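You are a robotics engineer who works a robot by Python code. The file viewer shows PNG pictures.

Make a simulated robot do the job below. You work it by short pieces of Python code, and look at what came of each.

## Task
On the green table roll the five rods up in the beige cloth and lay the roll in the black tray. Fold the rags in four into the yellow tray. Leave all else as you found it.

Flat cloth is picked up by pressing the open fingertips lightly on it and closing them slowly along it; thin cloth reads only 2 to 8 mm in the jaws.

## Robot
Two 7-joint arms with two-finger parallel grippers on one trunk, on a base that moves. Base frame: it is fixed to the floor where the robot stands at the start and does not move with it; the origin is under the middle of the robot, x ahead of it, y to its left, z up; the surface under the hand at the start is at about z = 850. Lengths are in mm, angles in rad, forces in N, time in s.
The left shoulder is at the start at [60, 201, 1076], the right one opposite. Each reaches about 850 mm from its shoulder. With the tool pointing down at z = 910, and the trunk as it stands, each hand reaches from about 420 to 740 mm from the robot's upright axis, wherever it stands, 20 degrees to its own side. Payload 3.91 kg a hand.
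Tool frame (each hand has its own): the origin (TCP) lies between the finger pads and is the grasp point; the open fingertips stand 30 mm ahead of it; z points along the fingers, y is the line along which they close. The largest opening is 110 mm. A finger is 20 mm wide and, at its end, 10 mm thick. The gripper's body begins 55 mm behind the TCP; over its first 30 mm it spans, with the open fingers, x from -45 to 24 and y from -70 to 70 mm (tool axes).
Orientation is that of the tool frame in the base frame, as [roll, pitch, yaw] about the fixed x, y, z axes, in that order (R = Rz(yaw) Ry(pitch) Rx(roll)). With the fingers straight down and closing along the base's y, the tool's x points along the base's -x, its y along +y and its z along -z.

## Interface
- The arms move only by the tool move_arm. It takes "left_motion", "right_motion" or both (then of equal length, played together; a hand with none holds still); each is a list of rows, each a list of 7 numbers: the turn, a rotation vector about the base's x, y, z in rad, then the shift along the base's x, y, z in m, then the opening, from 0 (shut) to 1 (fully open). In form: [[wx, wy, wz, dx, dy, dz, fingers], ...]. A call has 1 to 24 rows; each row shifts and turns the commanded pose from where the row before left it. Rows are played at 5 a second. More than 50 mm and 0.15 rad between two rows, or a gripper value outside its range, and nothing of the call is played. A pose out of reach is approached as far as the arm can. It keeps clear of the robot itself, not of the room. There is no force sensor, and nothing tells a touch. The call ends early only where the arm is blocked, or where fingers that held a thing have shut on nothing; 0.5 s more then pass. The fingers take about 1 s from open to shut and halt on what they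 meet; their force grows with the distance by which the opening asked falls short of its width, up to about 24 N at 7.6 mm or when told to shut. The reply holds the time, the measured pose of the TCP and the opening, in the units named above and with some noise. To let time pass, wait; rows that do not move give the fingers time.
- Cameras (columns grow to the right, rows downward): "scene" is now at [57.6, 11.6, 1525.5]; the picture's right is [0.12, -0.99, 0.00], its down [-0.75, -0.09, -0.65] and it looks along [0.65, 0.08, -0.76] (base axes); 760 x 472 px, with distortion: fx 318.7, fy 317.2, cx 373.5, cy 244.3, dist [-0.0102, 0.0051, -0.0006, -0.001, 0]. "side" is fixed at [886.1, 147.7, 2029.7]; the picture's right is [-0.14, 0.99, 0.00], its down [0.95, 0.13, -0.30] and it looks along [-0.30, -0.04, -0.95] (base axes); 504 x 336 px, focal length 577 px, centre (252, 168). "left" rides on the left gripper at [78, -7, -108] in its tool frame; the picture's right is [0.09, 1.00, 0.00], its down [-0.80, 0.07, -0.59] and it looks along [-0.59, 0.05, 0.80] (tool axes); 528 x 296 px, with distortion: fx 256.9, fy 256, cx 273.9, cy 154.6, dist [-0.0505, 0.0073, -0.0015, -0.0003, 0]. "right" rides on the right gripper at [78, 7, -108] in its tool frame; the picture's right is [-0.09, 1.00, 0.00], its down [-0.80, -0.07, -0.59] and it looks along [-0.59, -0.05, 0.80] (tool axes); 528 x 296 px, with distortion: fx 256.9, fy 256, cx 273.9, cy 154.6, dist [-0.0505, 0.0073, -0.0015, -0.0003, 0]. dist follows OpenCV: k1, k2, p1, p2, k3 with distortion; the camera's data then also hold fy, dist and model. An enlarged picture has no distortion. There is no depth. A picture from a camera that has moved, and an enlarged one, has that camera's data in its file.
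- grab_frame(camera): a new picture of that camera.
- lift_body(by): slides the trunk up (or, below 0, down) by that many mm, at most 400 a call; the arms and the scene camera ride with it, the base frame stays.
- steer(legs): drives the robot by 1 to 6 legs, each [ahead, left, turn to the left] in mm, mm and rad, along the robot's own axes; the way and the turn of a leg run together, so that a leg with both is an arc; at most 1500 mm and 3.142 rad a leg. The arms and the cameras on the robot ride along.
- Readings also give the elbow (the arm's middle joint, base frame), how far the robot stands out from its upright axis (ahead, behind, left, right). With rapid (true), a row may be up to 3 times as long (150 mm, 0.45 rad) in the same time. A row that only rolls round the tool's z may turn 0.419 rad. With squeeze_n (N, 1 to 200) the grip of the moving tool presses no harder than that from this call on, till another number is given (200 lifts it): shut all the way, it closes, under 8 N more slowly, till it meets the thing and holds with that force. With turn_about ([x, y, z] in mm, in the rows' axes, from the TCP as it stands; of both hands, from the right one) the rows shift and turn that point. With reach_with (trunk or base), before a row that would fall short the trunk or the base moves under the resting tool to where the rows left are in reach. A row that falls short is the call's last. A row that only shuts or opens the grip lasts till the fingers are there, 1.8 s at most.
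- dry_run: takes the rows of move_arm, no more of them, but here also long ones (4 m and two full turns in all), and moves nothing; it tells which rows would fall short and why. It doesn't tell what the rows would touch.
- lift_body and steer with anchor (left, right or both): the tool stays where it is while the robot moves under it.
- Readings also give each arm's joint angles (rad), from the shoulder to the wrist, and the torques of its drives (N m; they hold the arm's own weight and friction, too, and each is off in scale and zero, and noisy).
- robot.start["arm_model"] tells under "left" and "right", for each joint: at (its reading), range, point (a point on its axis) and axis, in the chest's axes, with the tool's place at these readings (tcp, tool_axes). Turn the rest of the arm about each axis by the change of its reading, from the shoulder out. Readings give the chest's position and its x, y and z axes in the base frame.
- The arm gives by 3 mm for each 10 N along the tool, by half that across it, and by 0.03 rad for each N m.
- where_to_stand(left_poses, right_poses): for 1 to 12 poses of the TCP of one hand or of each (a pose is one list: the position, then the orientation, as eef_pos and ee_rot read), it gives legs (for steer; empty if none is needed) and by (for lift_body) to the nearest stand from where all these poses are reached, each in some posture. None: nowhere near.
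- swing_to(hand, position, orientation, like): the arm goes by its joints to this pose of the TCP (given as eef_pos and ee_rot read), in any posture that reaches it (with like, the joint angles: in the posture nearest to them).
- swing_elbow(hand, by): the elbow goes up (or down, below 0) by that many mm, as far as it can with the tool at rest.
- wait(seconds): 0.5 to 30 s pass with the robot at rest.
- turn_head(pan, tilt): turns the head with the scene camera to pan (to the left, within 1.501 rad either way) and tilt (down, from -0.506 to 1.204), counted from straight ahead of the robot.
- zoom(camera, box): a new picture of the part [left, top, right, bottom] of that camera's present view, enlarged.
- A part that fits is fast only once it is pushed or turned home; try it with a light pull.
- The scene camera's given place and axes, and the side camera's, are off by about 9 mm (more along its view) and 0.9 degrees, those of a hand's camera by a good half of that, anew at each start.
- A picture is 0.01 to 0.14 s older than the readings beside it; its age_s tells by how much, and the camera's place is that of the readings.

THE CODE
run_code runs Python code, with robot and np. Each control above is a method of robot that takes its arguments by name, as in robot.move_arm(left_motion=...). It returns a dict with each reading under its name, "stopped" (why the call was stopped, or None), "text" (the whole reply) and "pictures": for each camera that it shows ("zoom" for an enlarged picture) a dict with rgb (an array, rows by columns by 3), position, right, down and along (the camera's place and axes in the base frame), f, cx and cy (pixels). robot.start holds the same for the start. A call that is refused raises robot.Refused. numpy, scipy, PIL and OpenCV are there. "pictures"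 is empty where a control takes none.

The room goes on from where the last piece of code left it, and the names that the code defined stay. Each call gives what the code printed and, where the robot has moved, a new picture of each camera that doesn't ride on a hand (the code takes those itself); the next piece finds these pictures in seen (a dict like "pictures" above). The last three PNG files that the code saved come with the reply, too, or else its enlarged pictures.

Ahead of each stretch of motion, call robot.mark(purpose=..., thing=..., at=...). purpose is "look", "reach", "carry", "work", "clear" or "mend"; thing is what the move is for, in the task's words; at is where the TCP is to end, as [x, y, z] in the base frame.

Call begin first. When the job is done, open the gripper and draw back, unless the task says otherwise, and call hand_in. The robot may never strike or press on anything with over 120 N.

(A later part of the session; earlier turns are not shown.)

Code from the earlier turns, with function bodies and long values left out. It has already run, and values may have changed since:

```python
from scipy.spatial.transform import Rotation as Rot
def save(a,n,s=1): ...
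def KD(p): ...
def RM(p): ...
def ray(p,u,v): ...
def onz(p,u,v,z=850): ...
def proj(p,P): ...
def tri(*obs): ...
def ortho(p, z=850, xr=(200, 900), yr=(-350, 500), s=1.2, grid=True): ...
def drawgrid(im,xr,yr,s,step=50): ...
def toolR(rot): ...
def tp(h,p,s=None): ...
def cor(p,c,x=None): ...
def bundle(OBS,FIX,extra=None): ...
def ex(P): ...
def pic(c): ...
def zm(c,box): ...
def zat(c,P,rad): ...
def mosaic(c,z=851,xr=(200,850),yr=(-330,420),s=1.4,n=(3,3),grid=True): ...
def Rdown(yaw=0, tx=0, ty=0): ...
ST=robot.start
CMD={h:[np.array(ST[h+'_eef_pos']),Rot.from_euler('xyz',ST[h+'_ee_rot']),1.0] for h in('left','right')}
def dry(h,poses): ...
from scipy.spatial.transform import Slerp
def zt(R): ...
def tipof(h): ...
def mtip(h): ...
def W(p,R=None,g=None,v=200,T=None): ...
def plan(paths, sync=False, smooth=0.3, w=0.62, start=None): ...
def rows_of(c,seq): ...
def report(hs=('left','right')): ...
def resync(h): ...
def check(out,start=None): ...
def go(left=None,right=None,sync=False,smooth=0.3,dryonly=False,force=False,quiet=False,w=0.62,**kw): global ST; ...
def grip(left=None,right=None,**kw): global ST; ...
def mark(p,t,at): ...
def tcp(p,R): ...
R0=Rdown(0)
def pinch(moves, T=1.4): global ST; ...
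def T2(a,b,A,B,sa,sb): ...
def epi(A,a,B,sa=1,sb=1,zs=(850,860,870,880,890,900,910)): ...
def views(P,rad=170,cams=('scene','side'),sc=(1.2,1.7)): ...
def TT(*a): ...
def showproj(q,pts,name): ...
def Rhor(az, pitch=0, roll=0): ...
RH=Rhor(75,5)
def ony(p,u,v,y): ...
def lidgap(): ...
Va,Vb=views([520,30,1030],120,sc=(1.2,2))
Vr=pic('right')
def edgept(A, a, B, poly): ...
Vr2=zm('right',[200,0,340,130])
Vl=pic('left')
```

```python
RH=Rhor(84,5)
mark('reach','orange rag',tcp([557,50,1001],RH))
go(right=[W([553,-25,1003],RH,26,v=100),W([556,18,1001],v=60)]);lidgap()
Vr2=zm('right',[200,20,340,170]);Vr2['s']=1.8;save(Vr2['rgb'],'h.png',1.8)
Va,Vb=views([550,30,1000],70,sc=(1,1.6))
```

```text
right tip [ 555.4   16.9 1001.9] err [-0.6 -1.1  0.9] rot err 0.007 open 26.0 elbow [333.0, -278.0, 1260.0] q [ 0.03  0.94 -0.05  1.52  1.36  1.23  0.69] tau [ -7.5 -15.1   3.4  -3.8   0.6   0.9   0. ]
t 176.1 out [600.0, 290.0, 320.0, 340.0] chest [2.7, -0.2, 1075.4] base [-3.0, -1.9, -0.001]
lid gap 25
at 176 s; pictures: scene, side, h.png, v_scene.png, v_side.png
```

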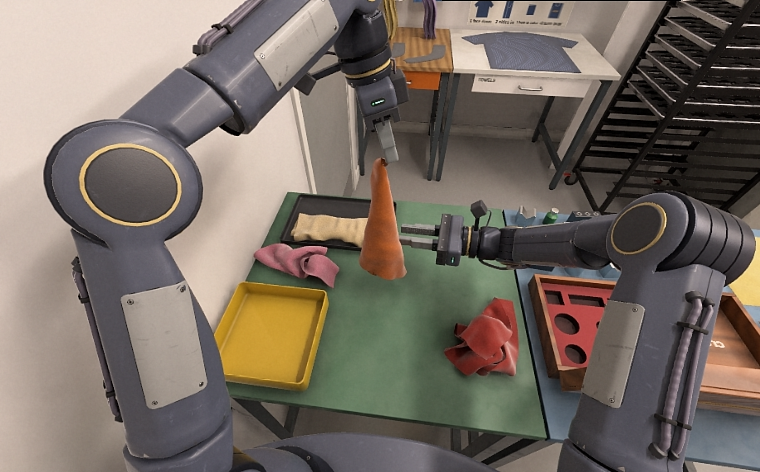

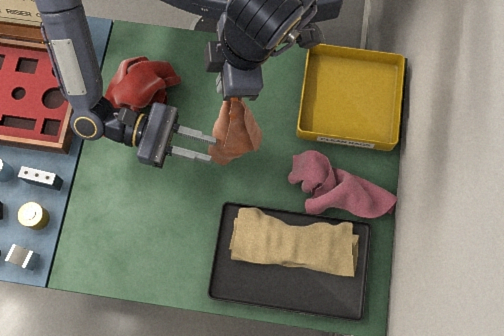

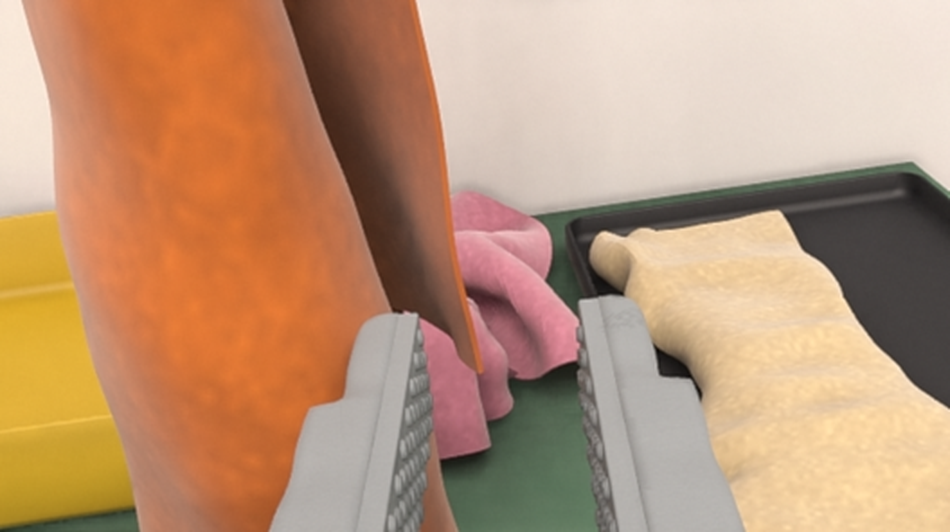

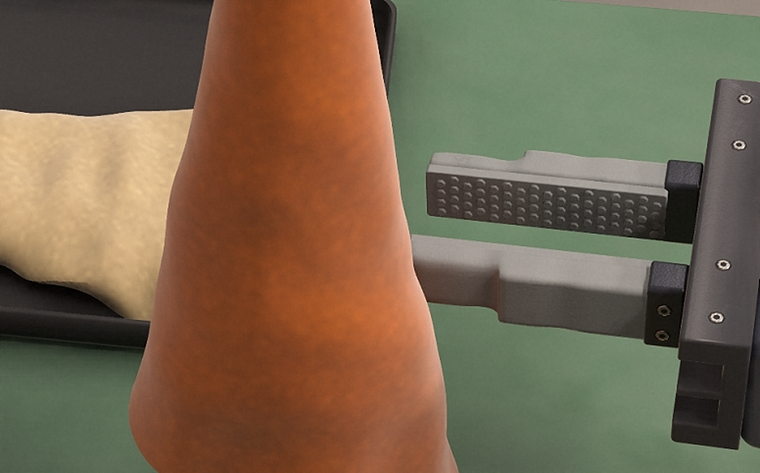

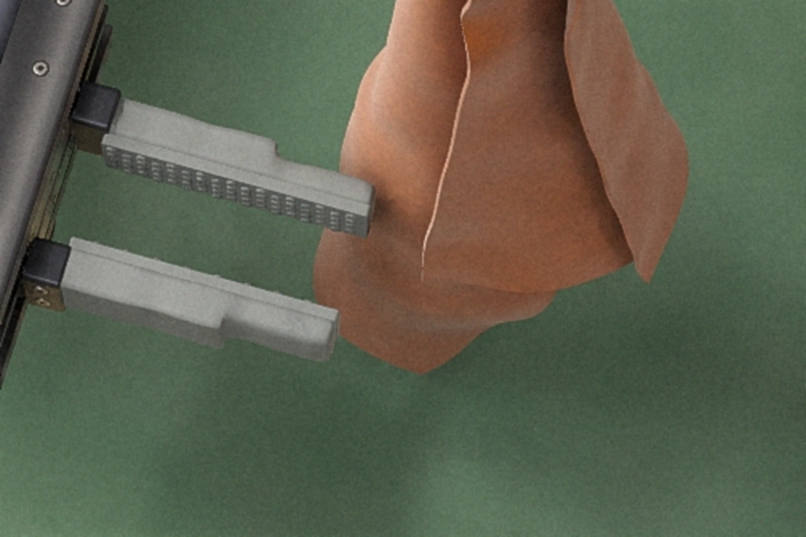

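```python
O4=TT((Vb,(422,281)),(Vr2,(481,372)))
mark('reach','orange rag',tcp([556,O4[1]+20,O4[2]+11],RH))
go(right=[W([556,O4[1]+20,O4[2]+11],v=50)],smooth=0.2)
Vr2=zm('right',[200,20,340,170]);a=Vr2['rgb']
grip(right=0)
Vr2=zm('right',[200,20,340,170]);save(np.vstack([a,Vr2['rgb']]),'h.png',1.5)
Va,Vb=views([550,30,1000],70,sc=(1,1.6))
```

```text
[550.7  34.1 988.4] [1.9 1.9]
right tip [ 554.8   52.9 1000.1] err [-1.2 -1.2  0.8] rot err 0.008 open 26.0 elbow [339.0, -263.0, 1256.0] q [-0.01  0.97 -0.02  1.52  1.4   1.17  0.67] tau [ -7.4 -16.2   4.   -3.1   0.8   0.7  -0.1]
t 177.6 out [600.0, 290.0, 320.0, 330.0] chest [2.7, 0.0, 1075.4] base [-3.0, -1.9, -0.001]
open 1.6 1.8 None
at 179 s; pictures: scene, side, h.png, v_scene.png, v_side.png
```

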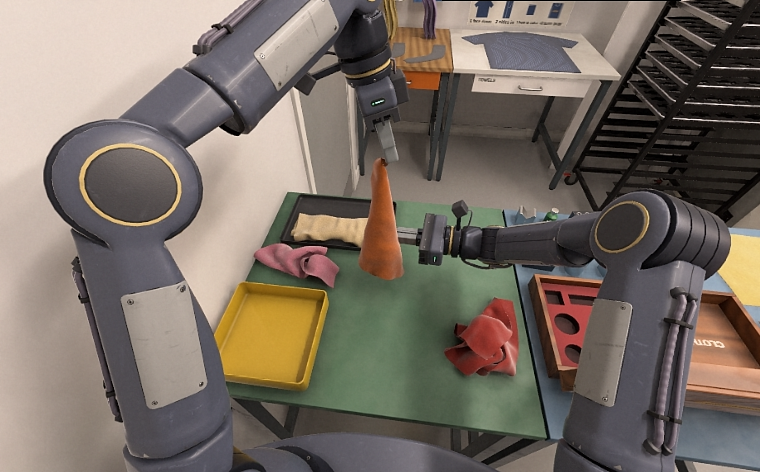

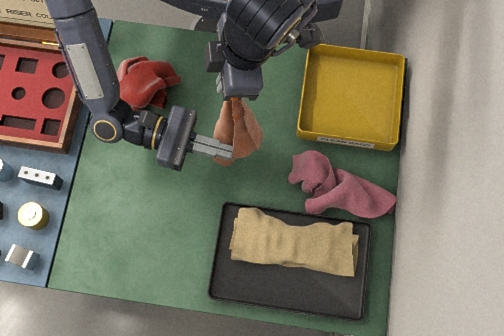

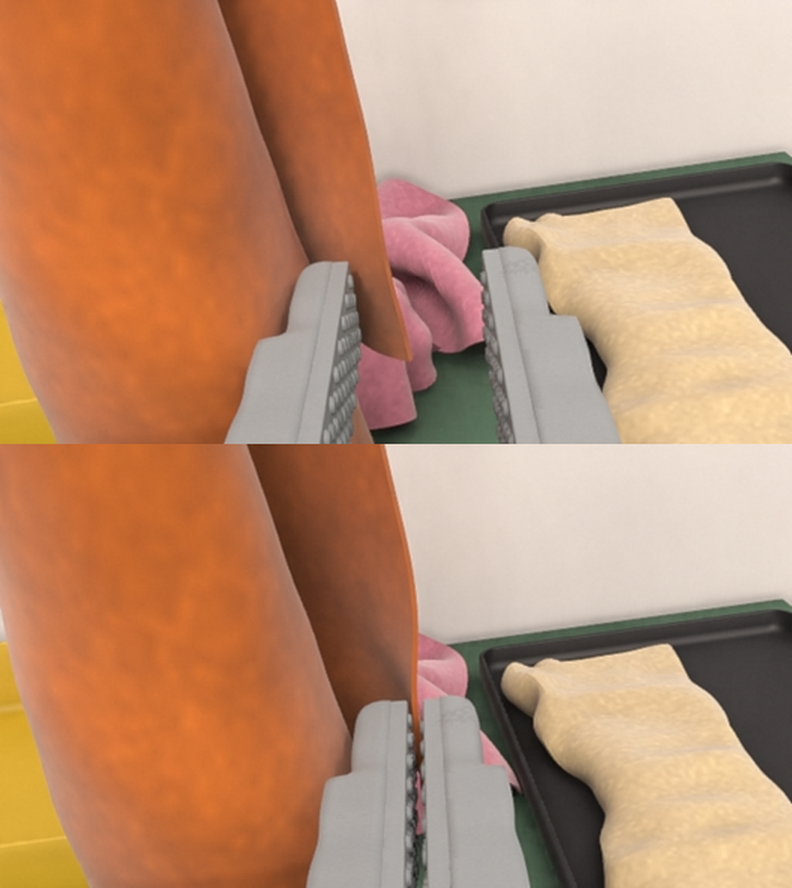

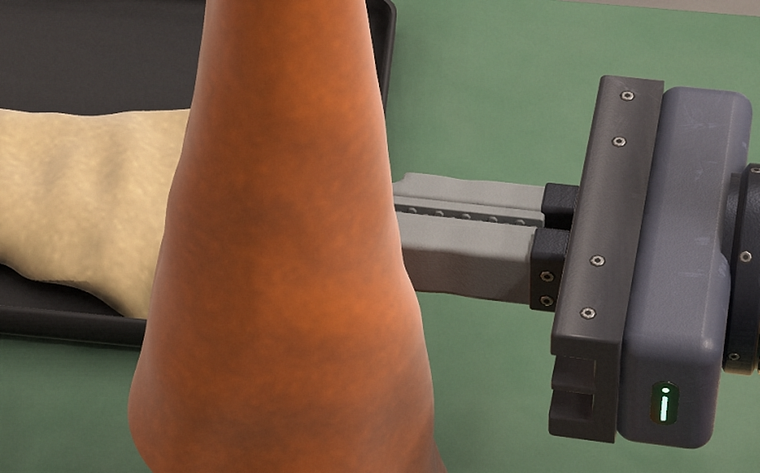

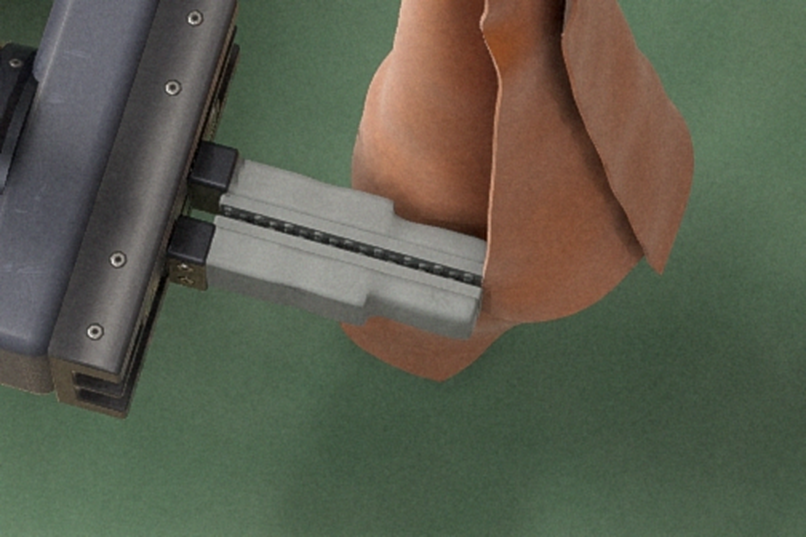

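```python
def spread(L1,RL1,vec1,RR1,n=5,shrink=10,v=130):
    L0=tipof('left');v0=tipof('right')-L0;vec1=np.array(vec1,float)
    sl=Slerp([0,1],Rot.concatenate([CMD['left'][1],RL1]));sr=Slerp([0,1],Rot.concatenate([CMD['right'][1],RR1]))
    l0,l1=np.linalg.norm(v0),np.linalg.norm(vec1);a=np.arccos(v0@vec1/l0/l1);Lp=[];Rp=[]
    for i in range(1,n+1):
        t=i/n;u=(np.sin((1-t)*a)*v0/l0+np.sin(t*a)*vec1/l1)/np.sin(a)
        ln=l0+(l1-l0)*t-shrink*np.sin(np.pi*t)**0.5*(t<1)
        p=L0+(np.array(L1,float)-L0)*t;Lp.append(W(p,sl(t),v=v));Rp.append(W(p+u*ln,sr(t),v=v))
    return Lp,Rp
RRf=Rdown(-90,15)
Lp,Rp=spread([560,115,1130],R0,[-10,-210,0],RRf)
mark('work','orange rag',tcp([550,-95,1130],RRf))
go(left=Lp,right=Rp,sync=True);lidgap()
Va,Vb=views([550,10,1010],170,sc=(1.3,1.8))
```

```text
left tip [ 559.7  115.6 1130.1] err [-0.3  0.6  0.1] rot err 0.009 open 1.6 elbow [263.0, 220.0, 1346.0] q [-0.36  0.7  -0.01  0.93 -0.33  1.64  0.35] tau [ -8.1 -11.5   1.4  -4.9  -0.1   0.    0. ]
right tip [ 549.3  -96.6 1131.4] err [-0.7 -1.6  1.4] rot err 0.005 open 1.8 elbow [234.0, -182.0, 1365.0] q [-0.59  0.67 -0.61  1.04  0.27  1.53  1.65] tau [ -6.5 -12.7   1.1  -6.1   0.4  -0.1  -0.1]
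t 182.3 out [610.0, 290.0, 290.0, 300.0] chest [2.5, 0.0, 1075.7] base [-3.0, -1.9, -0.001]
lid gap 108
at 183 s; pictures: scene, side, v_scene.png, v_side.png
```

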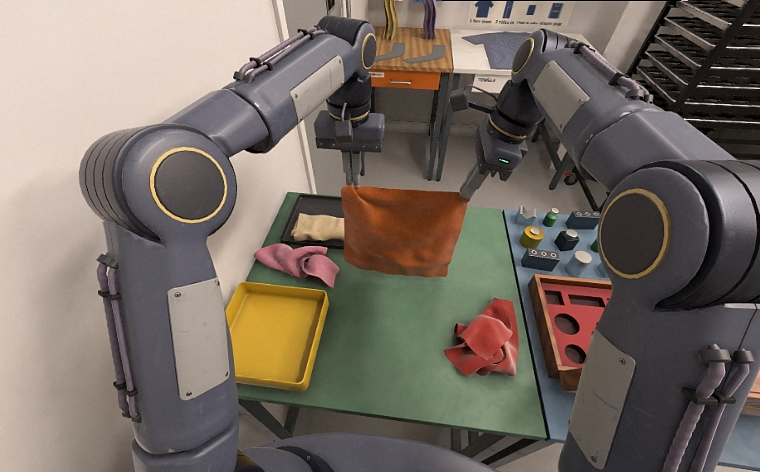

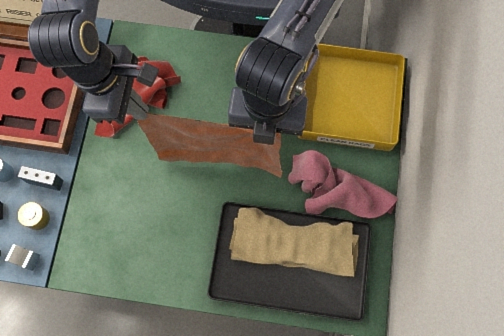

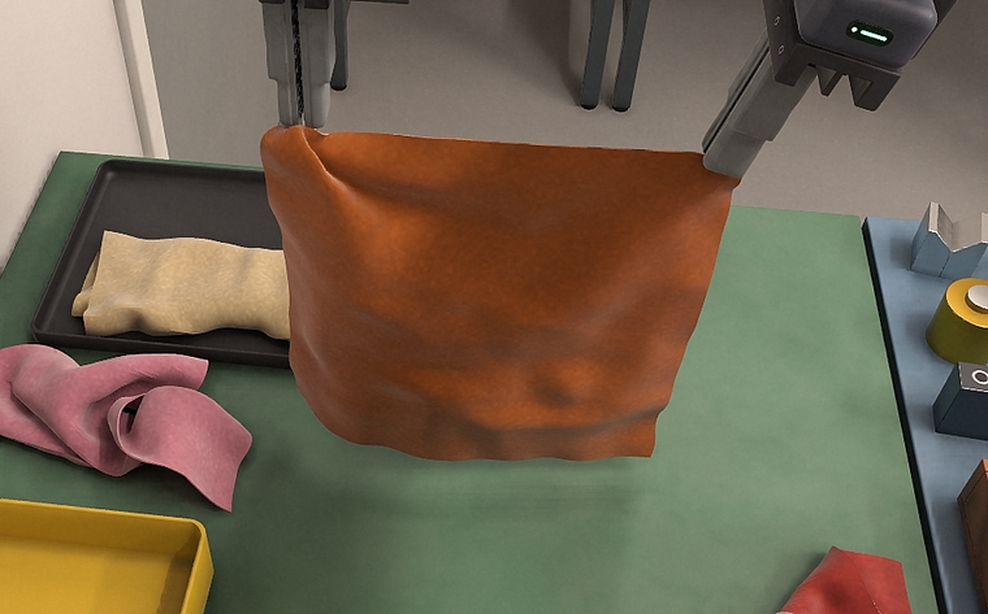

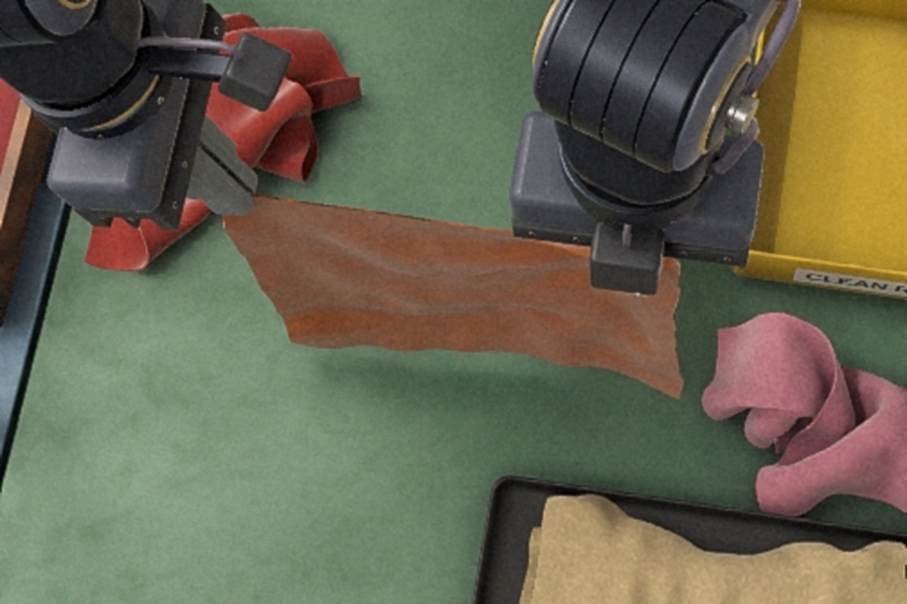

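```python
BR=TT((Va,(652,457)),(Vb,(292,343)))
print(onz(Vb,680/1.8,397/1.8,BR[2]), onz(Va,450/1.3,460/1.3,BR[2]))
TT((Va,(739,180)),(Vb,(223,222)))
```

```text
[ 551.6 -105.1  879.7] [2.4 2.4]
[549.053 150.254 879.693] [532.119  28.668 879.693]
[ 557.4 -107.8 1112.4] [0.9 0.9]
at 183 s; pictures: none, as the robot has not moved
```

```python
def both(pts,offL,offR,RLs=None,RRs=None,v=110,**kw):
    Lp=[W(np.array([x,0,z])+offL,RLs,v=v) for x,z in pts];Rp=[W(np.array([x,0,z])+offR,RRs,v=v) for x,z in pts]
    go(left=Lp,right=Rp,sync=True,**kw)
oL=np.array([10,115,0.]);oR=np.array([0,-94,0.])
mark('work','orange rag',tcp([445,-94,960],RRf))
both([(612,1116),(600,1102),(560,1078),(470,990),(445,960)],oL,oR,v=110)
E2=zat('side',[520,20,865],170);save(ortho(E2,853,(380,640),(-170,200),2.6),'o.png')
p=pic('left');q=pic('right');save(np.vstack([p['rgb'],q['rgb']]),'h.png',1.5)
E1=zat('scene',[520,20,880],170);save(E1['rgb'],'e1.png',1.2)
```

```text
left tip [454.5 115.4 960.3] err [-0.5  0.4  0.3] rot err 0.008 open 1.6 elbow [227.0, 250.0, 1365.0] q [-0.31  0.55 -0.01  1.74 -0.4   1.    0.55] tau [-6.2 -9.2  1.7 -4.1 -0.  -0.1  0.1]
right tip [443.7 -95.5 960.8] err [-1.3 -1.5  0.8] rot err 0.004 open 1.8 elbow [199.0, -193.0, 1383.0] q [-0.68  0.56 -0.63  1.82  0.3   0.88  1.51] tau [-5.3 -9.   1.2 -4.8  0.3 -0.1 -0. ]
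t 186.2 out [510.0, 290.0, 320.0, 300.0] chest [2.1, 0.0, 1075.2] base [-3.0, -1.9, -0.001]
at 186 s; pictures: scene, side, o.png, h.png, e1.png
```

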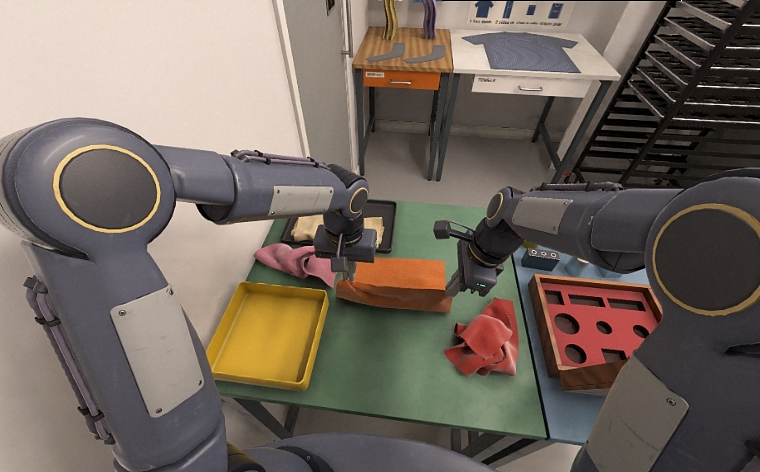

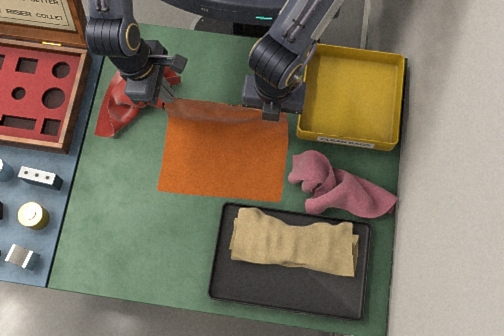

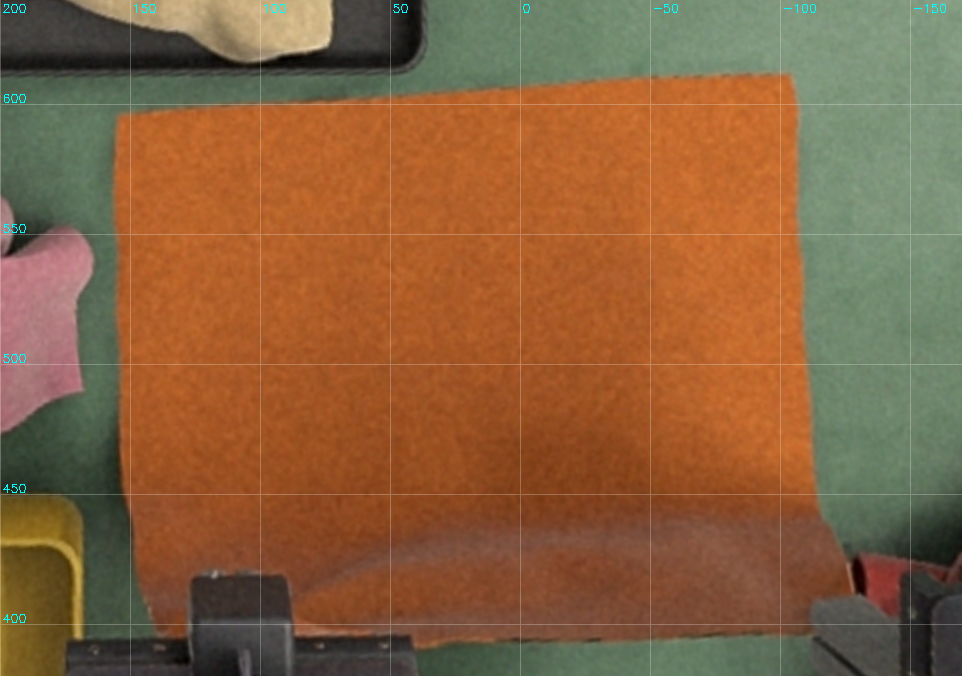

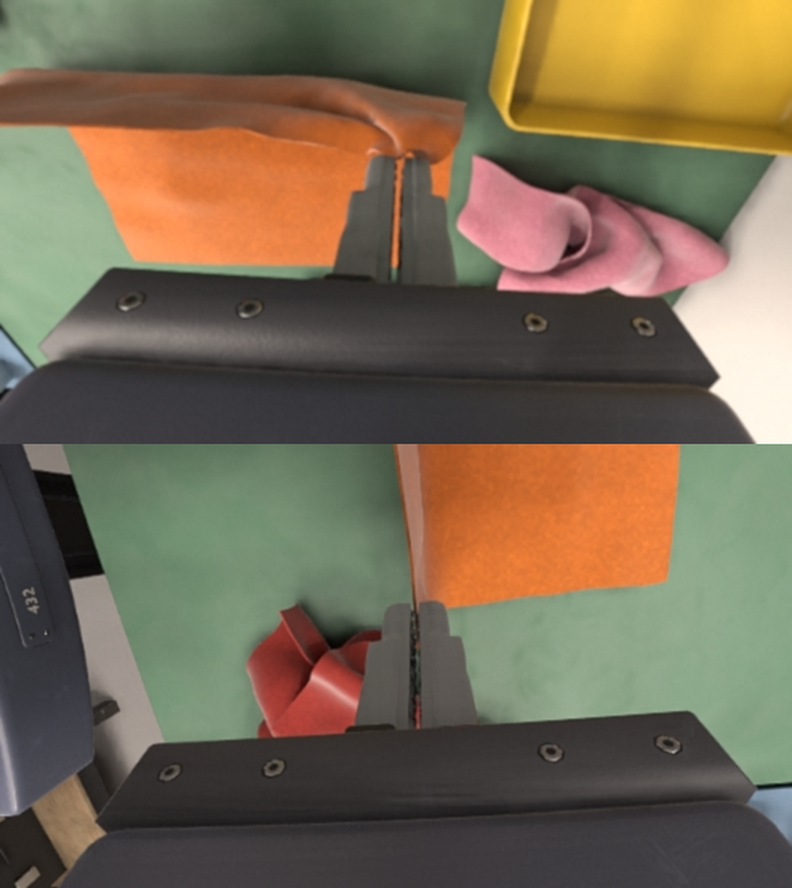

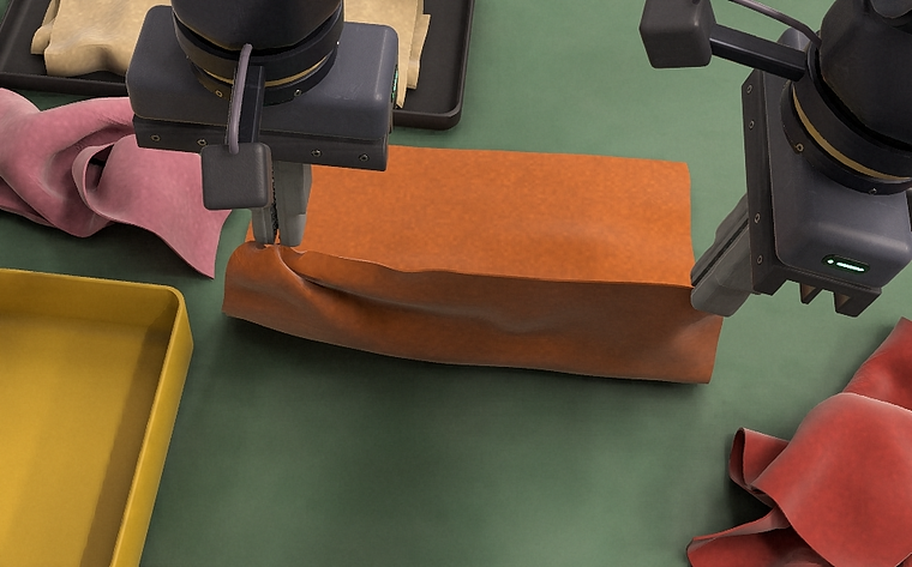

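```python
mark('work','orange rag',tcp([611,-92,864],RRf))
go(left=[W([500,116,962],v=110),W([555,117,932],v=100),W([592,118,893],v=80),W([604,118,872],v=50)],
   right=[W([494,-93,962],v=110),W([556,-92,932],v=100),W([597,-91,891],v=80),W([611,-91,868],v=50)],sync=True)
E2=zat('side',[520,20,865],170);save(ortho(E2,853,(420,660),(-170,200),2.6),'o.png')
p=pic('left');q=pic('right');save(np.vstack([p['rgb'],q['rgb']]),'h.png',1.5)
E1=zat('scene',[540,20,870],170);save(E1['rgb'],'e1.png',1.2)
```

```text
left tip [603.3 118.6 872.7] err [-0.7  0.6  0.7] rot err 0.008 open 1.6 elbow [343.0, 214.0, 1259.0] q [-0.18  1.02 -0.02  1.14 -0.38  1.07  0.37] tau [ -9.4 -13.6   1.7  -4.1   0.    0.1   0. ]
right tip [610.  -92.  868.9] err [-1.  -1.   0.9] rot err 0.004 open 1.8 elbow [340.0, -161.0, 1261.0] q [-0.35  1.08 -0.5   1.13  0.41  1.03  1.44] tau [ -8.  -17.    0.5  -5.5   0.2   0.   -0. ]
t 189.8 out [660.0, 290.0, 290.0, 290.0] chest [3.2, 0.1, 1075.2] base [-3.0, -1.9, -0.001]
at 190 s; pictures: scene, side, o.png, h.png, e1.png
```

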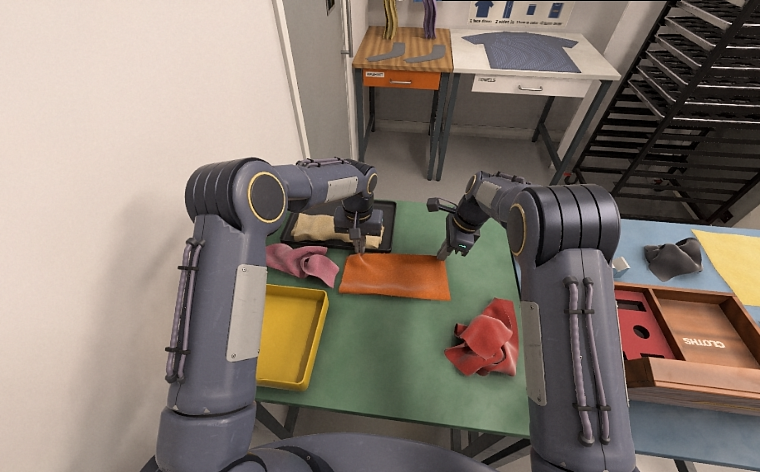

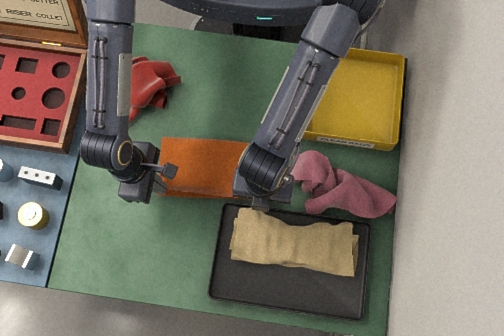

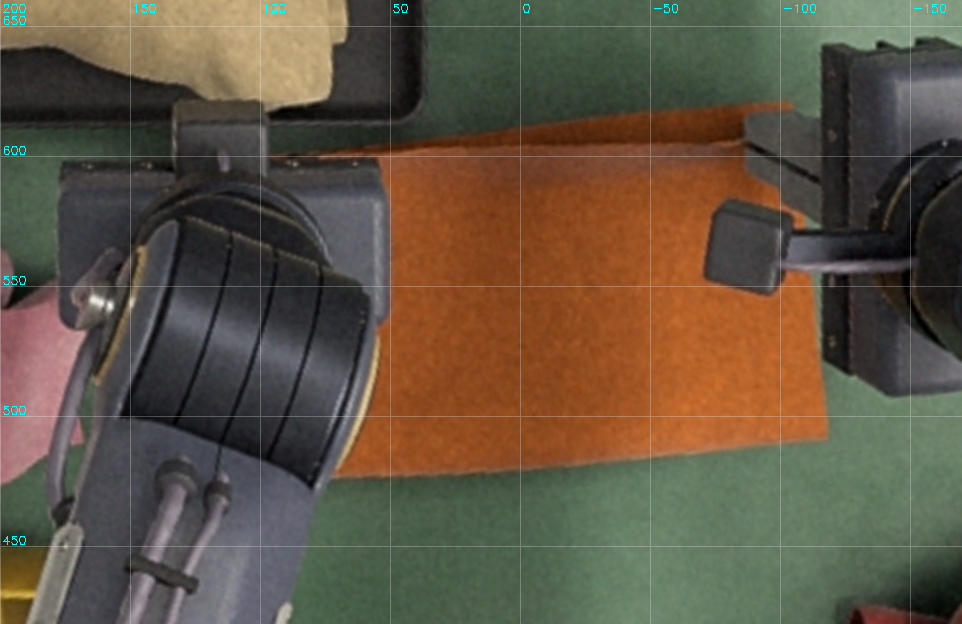

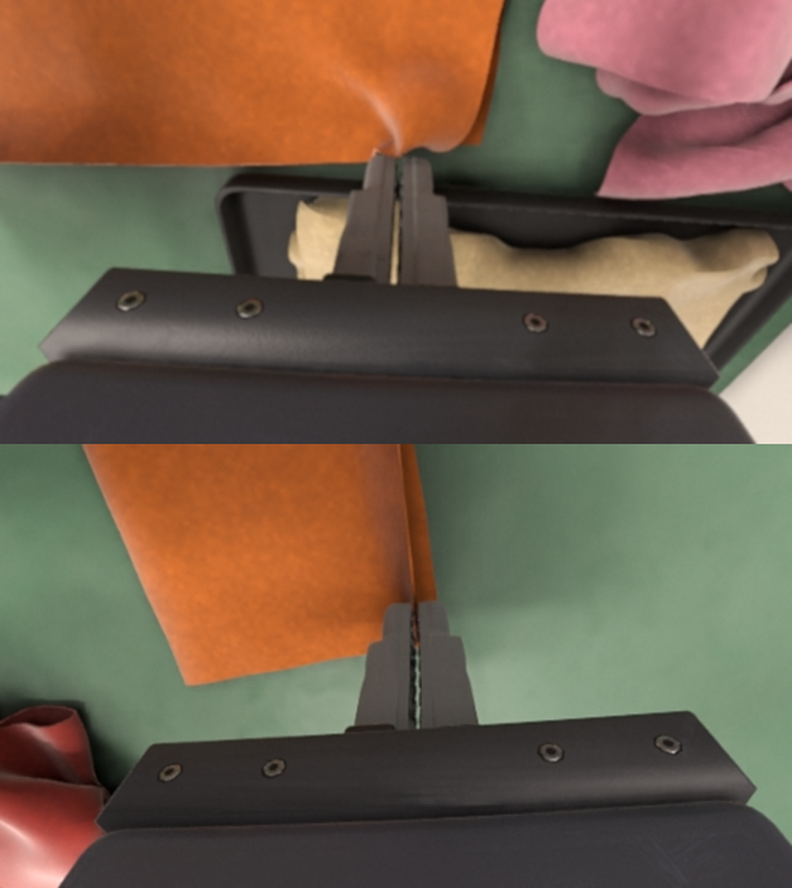

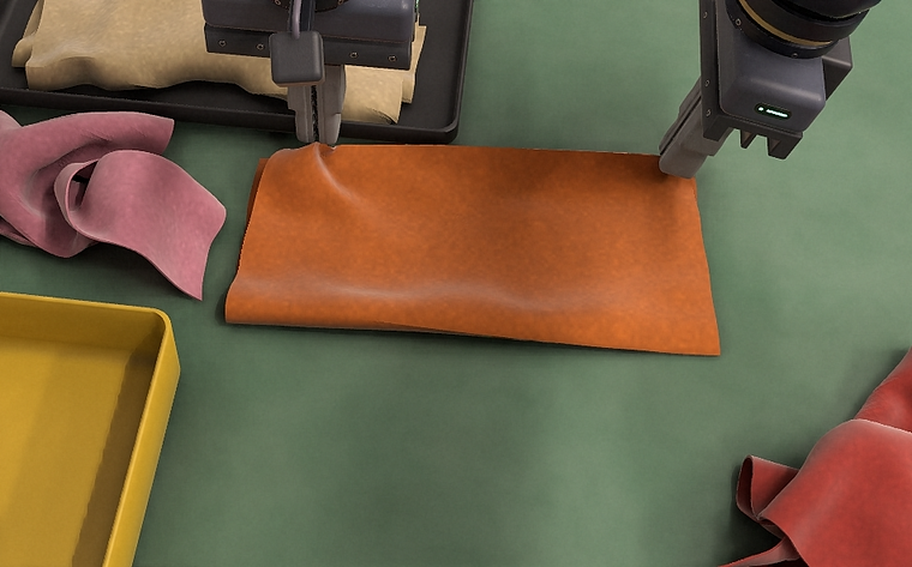

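```python
mark('clear','orange rag',tcp([560,-95,900],R0))
go(left=[W(None,g=18,T=0.5),W([603,116,905],v=80),W([558,-98,905],Rdown(3),42,v=170)],
   right=[W(None,g=18,T=0.5),W([615,-104,910],v=90),W([520,-290,1010],Rdown(-60),42,v=190)]);lidgap()
zl=pic('left');save(ortho(zl,854,(460,660),(-170,30),4.5),'o2.png')
E2=zat('side',[520,20,865],170);save(ortho(E2,853,(420,660),(-170,200),2.6),'o.png')
E1=zat('scene',[540,20,870],170);save(E1['rgb'],'e1.png',1.2)
```

```text
left tip [557.1 -97.7 905.2] err [-0.9  0.3  0.2] rot err 0.005 open 41.6 elbow [328.0, 89.0, 1249.0] q [-0.55  1.19 -0.01  0.93 -0.31  1.22  0.74] tau [ -8.6 -14.8   1.3  -4.9   0.    0.   -0. ]
right tip [ 518.7 -291.6 1010.8] err [-1.3 -1.6  0.8] rot err 0.002 open 41.6 elbow [232.0, -236.0, 1365.0] q [-0.37  0.58 -0.66  1.41 -0.    1.18  0.86] tau [ -6.3 -11.1   1.1  -5.9   0.   -0.1   0. ]
t 193.8 out [610.0, 290.0, 300.0, 340.0] chest [2.7, -0.9, 1075.3] base [-3.0, -1.9, -0.001]
lid gap 94
at 194 s; pictures: scene, side, o2.png, o.png, e1.png
```

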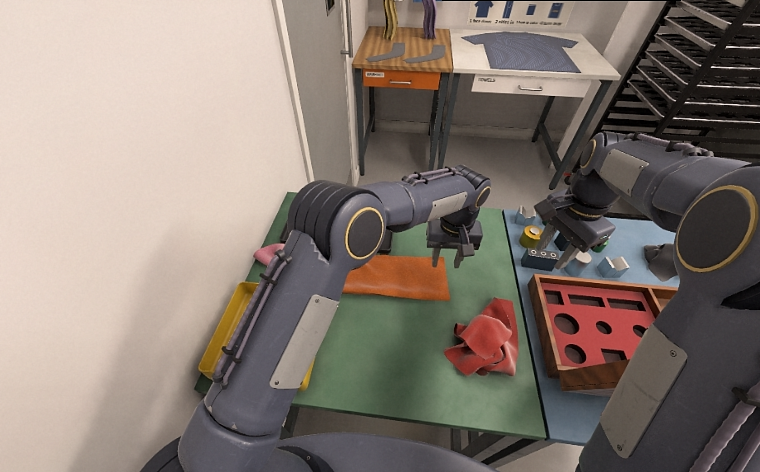

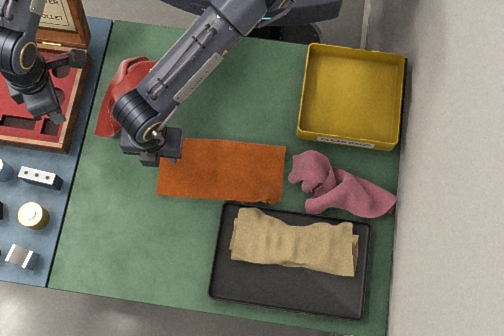

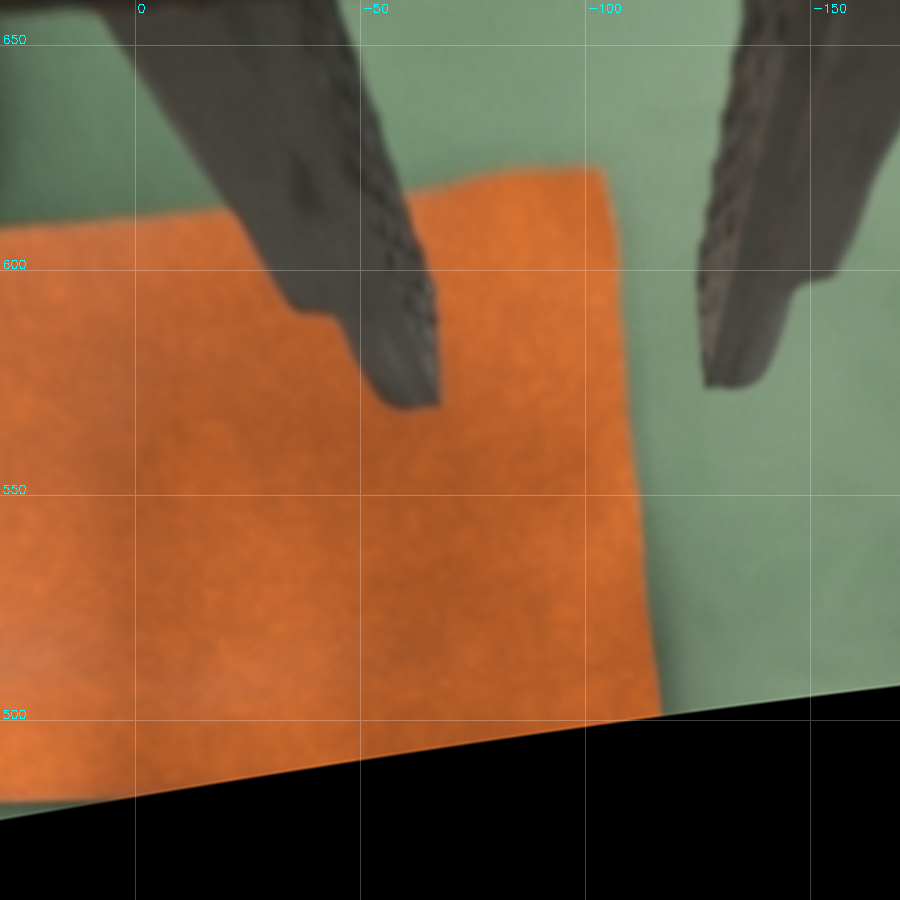

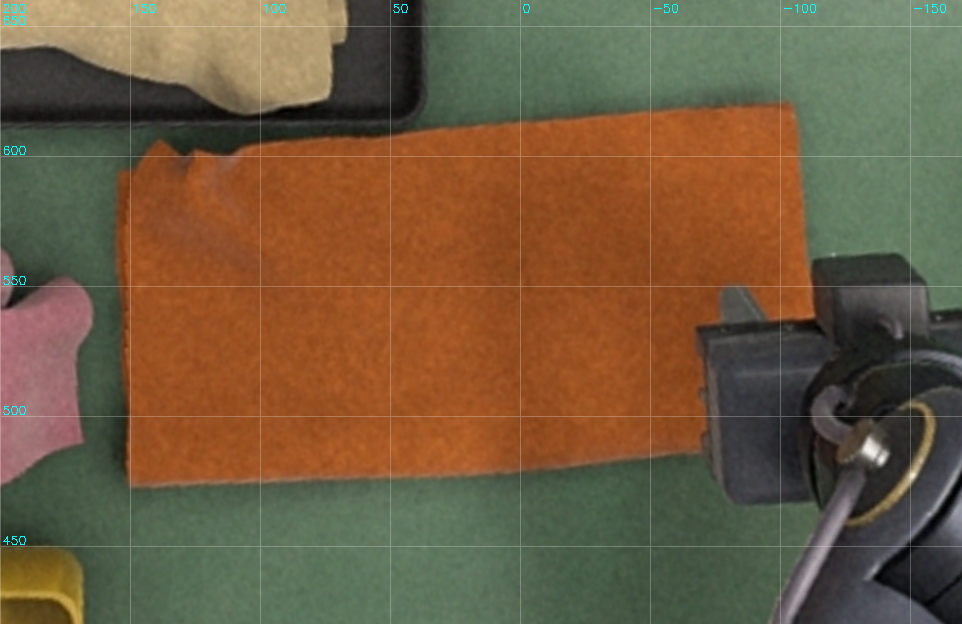

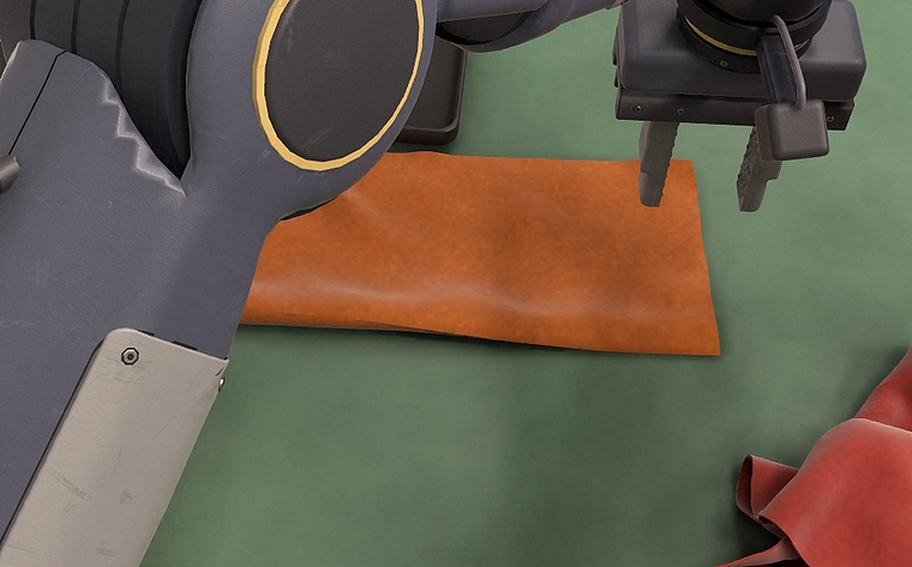

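```python
Rp_=Rdown(6,2.5)
mark('reach','orange rag',tcp([555,-95,850],Rp_))
go(left=[W([555,-95,860],Rp_,v=80),W([555,-95,849.8],v=20)],smooth=0.15)
a=zm('left',[170,20,370,180])['rgb']
pinch({'left':[0,0,0]},T=1.8)
zl=zm('left',[170,20,370,180]);save(np.vstack([a,zl['rgb']]),'h.png',1.6)
E1=zat('scene',[550,-90,860],80);save(E1['rgb'],'e1.png',1)
```

```text
left tip [553.7 -94.8 851.3] err [-1.3  0.2  1.5] rot err 0.005 open 41.4 elbow [335.0, 74.0, 1224.0] q [-0.56  1.28 -0.04  0.94 -0.32  1.14  0.81] tau [ -8.2 -13.6   0.8  -4.4  -0.   -0.    0.1]
t 195.7 out [610.0, 290.0, 300.0, 340.0] chest [2.5, -0.9, 1075.3] base [-3.0, -1.9, -0.001]
open 5.1 41.6 None
at 200 s; pictures: scene, side, h.png, e1.png
```

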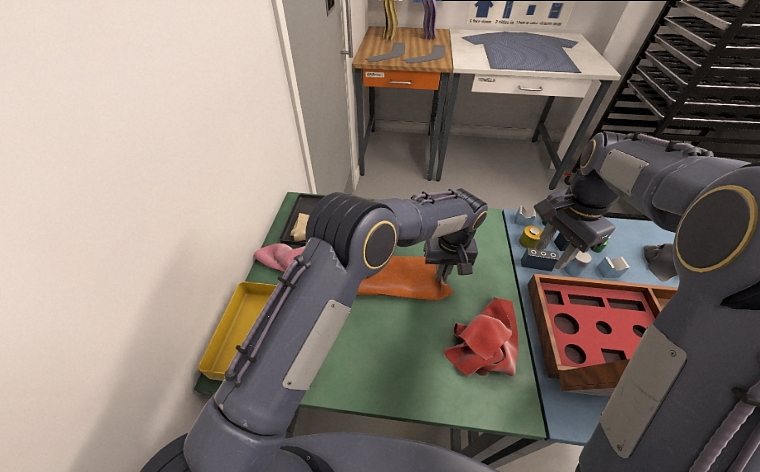

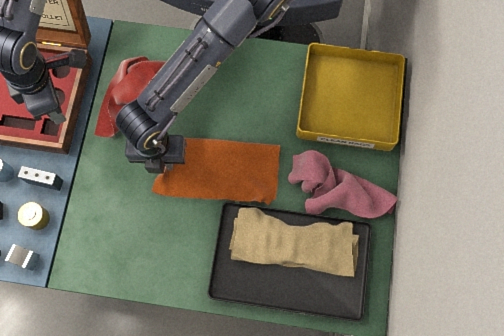

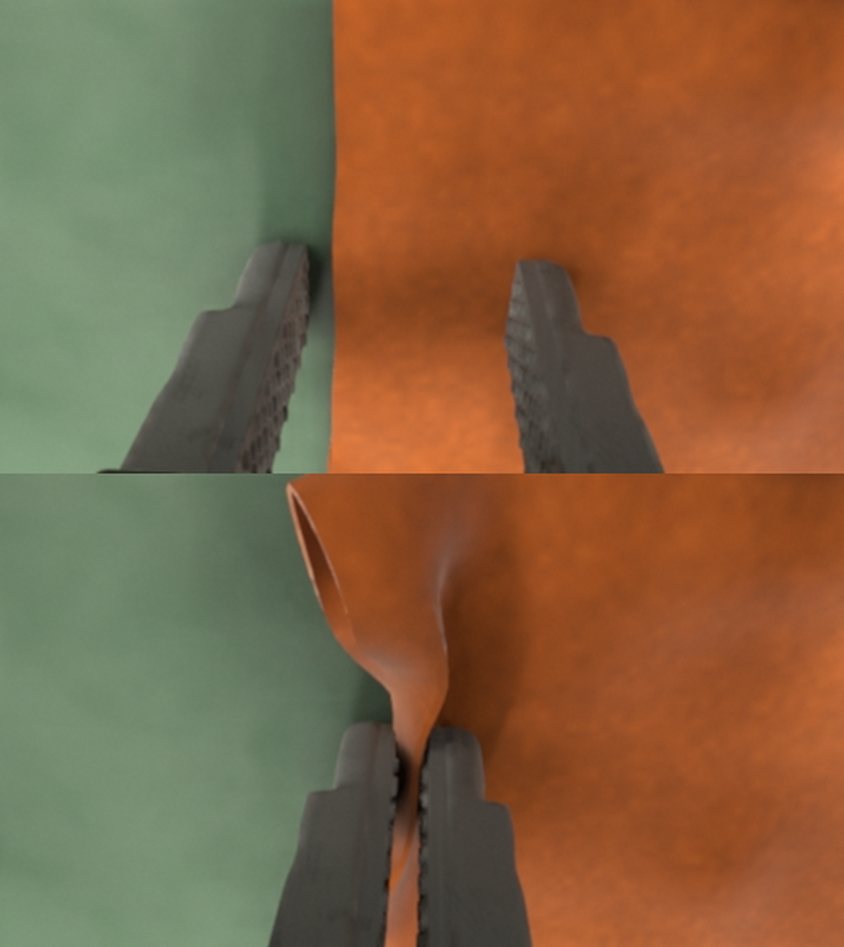

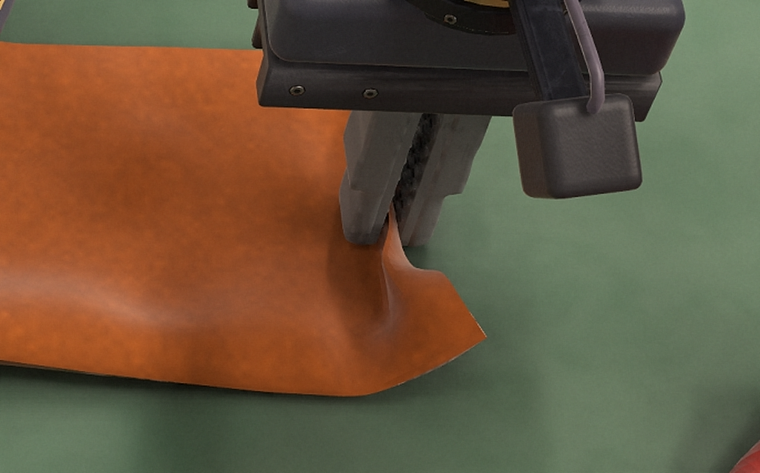

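```python
RY=Rdown(90,0,8)
mark('carry','orange rag',tcp([425,255,1135],RY))
go(left=[W([553,-70,900],v=110),W([548,0,1010],Rdown(15),v=170),W([520,60,1125],Rdown(40),v=170),W([470,170,1145],Rdown(75),v=150),W([428,252,1135],RY,v=120)],smooth=0.4)
Va,Vb=views([425,255,1000],190,sc=(1.3,1.8))
p=pic('left');save(p['rgb'],'h.png',1.6)
```

```text
left tip [ 427.3  251.9 1135.5] err [-0.7 -0.1  0.5] rot err 0.005 open 4.6 elbow [147.0, 274.0, 1395.0] q [-0.44  0.29 -0.4   1.41 -0.24  1.63  1.65] tau [-5.5 -5.8  1.4 -5.   0.   0.1  0.1]
t 205.5 out [580.0, 290.0, 330.0, 340.0] chest [2.1, 0.0, 1076.2] base [-3.0, -1.9, -0.001]
at 206 s; pictures: scene, side, v_scene.png, v_side.png, h.png
```

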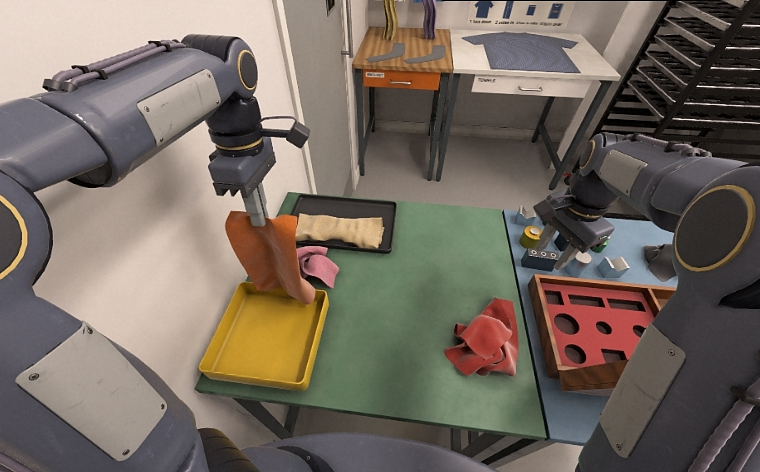

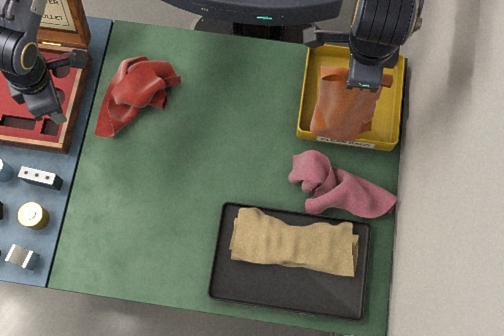

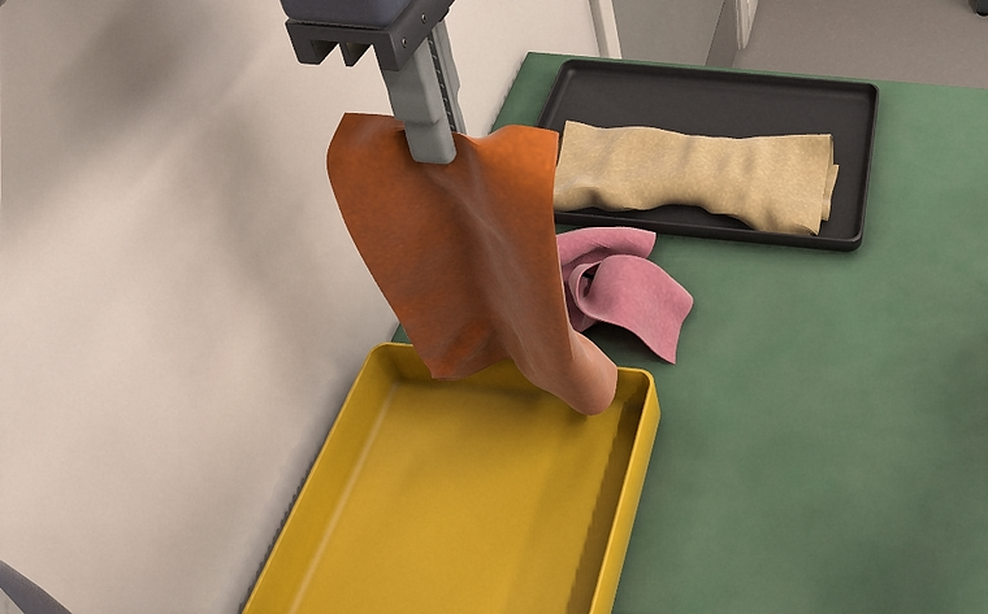

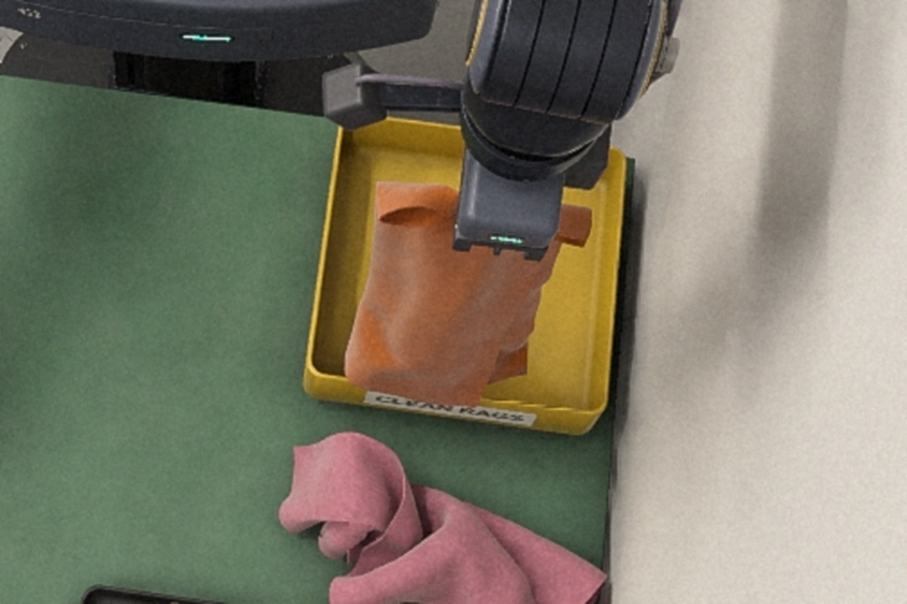

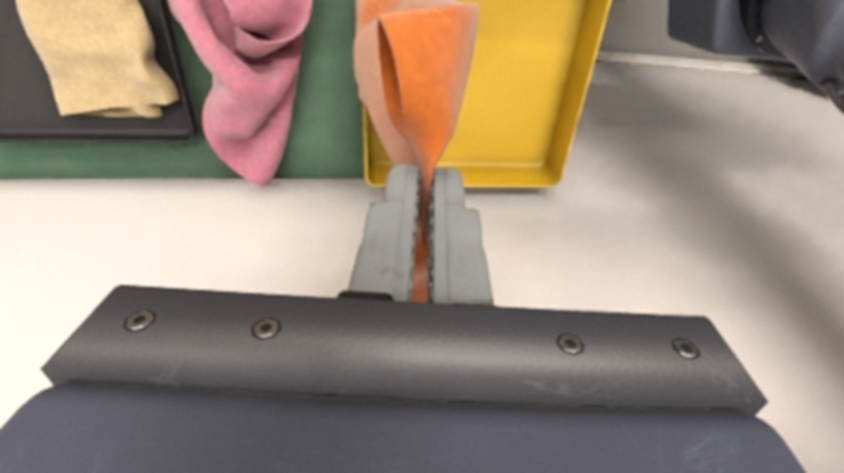

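```python
TT((Va,(432,377)),(Vb,(526,373)))
TT((Va,(615,385)),(Vb,(347,375)))
TT((Va,(557,130)),(Vb,(378,220)))
TT((Va,(345,113)),(Vb,(586,246)))
for z in (890,900,910): print(z,onz(Vb,478/1.8,405/1.8,z).round(),onz(Va,597/1.3,413/1.3,z).round(),onz(Va,520/1.3,370/1.3,z).round())
Va2,Vb2=views([425,255,920],90,sc=(1.3,1.8))
```

```text
[426.6 322.6 903.6] [1.6 1.6]
[443.3 198.4 891.7] [0.2 0.2]
[ 443.9  192.7 1141.2] [0.4 0.4]
[ 442.3  310.1 1141.4] [0.2 0.2]
890 [451. 292. 890.] [420. 206. 890.] [448. 270. 890.]
900 [455. 291. 900.] [415. 203. 900.] [442. 266. 900.]
910 [459. 290. 910.] [409. 200. 910.] [436. 262. 910.]
at 206 s; pictures: v_scene.png, v_side.png
```

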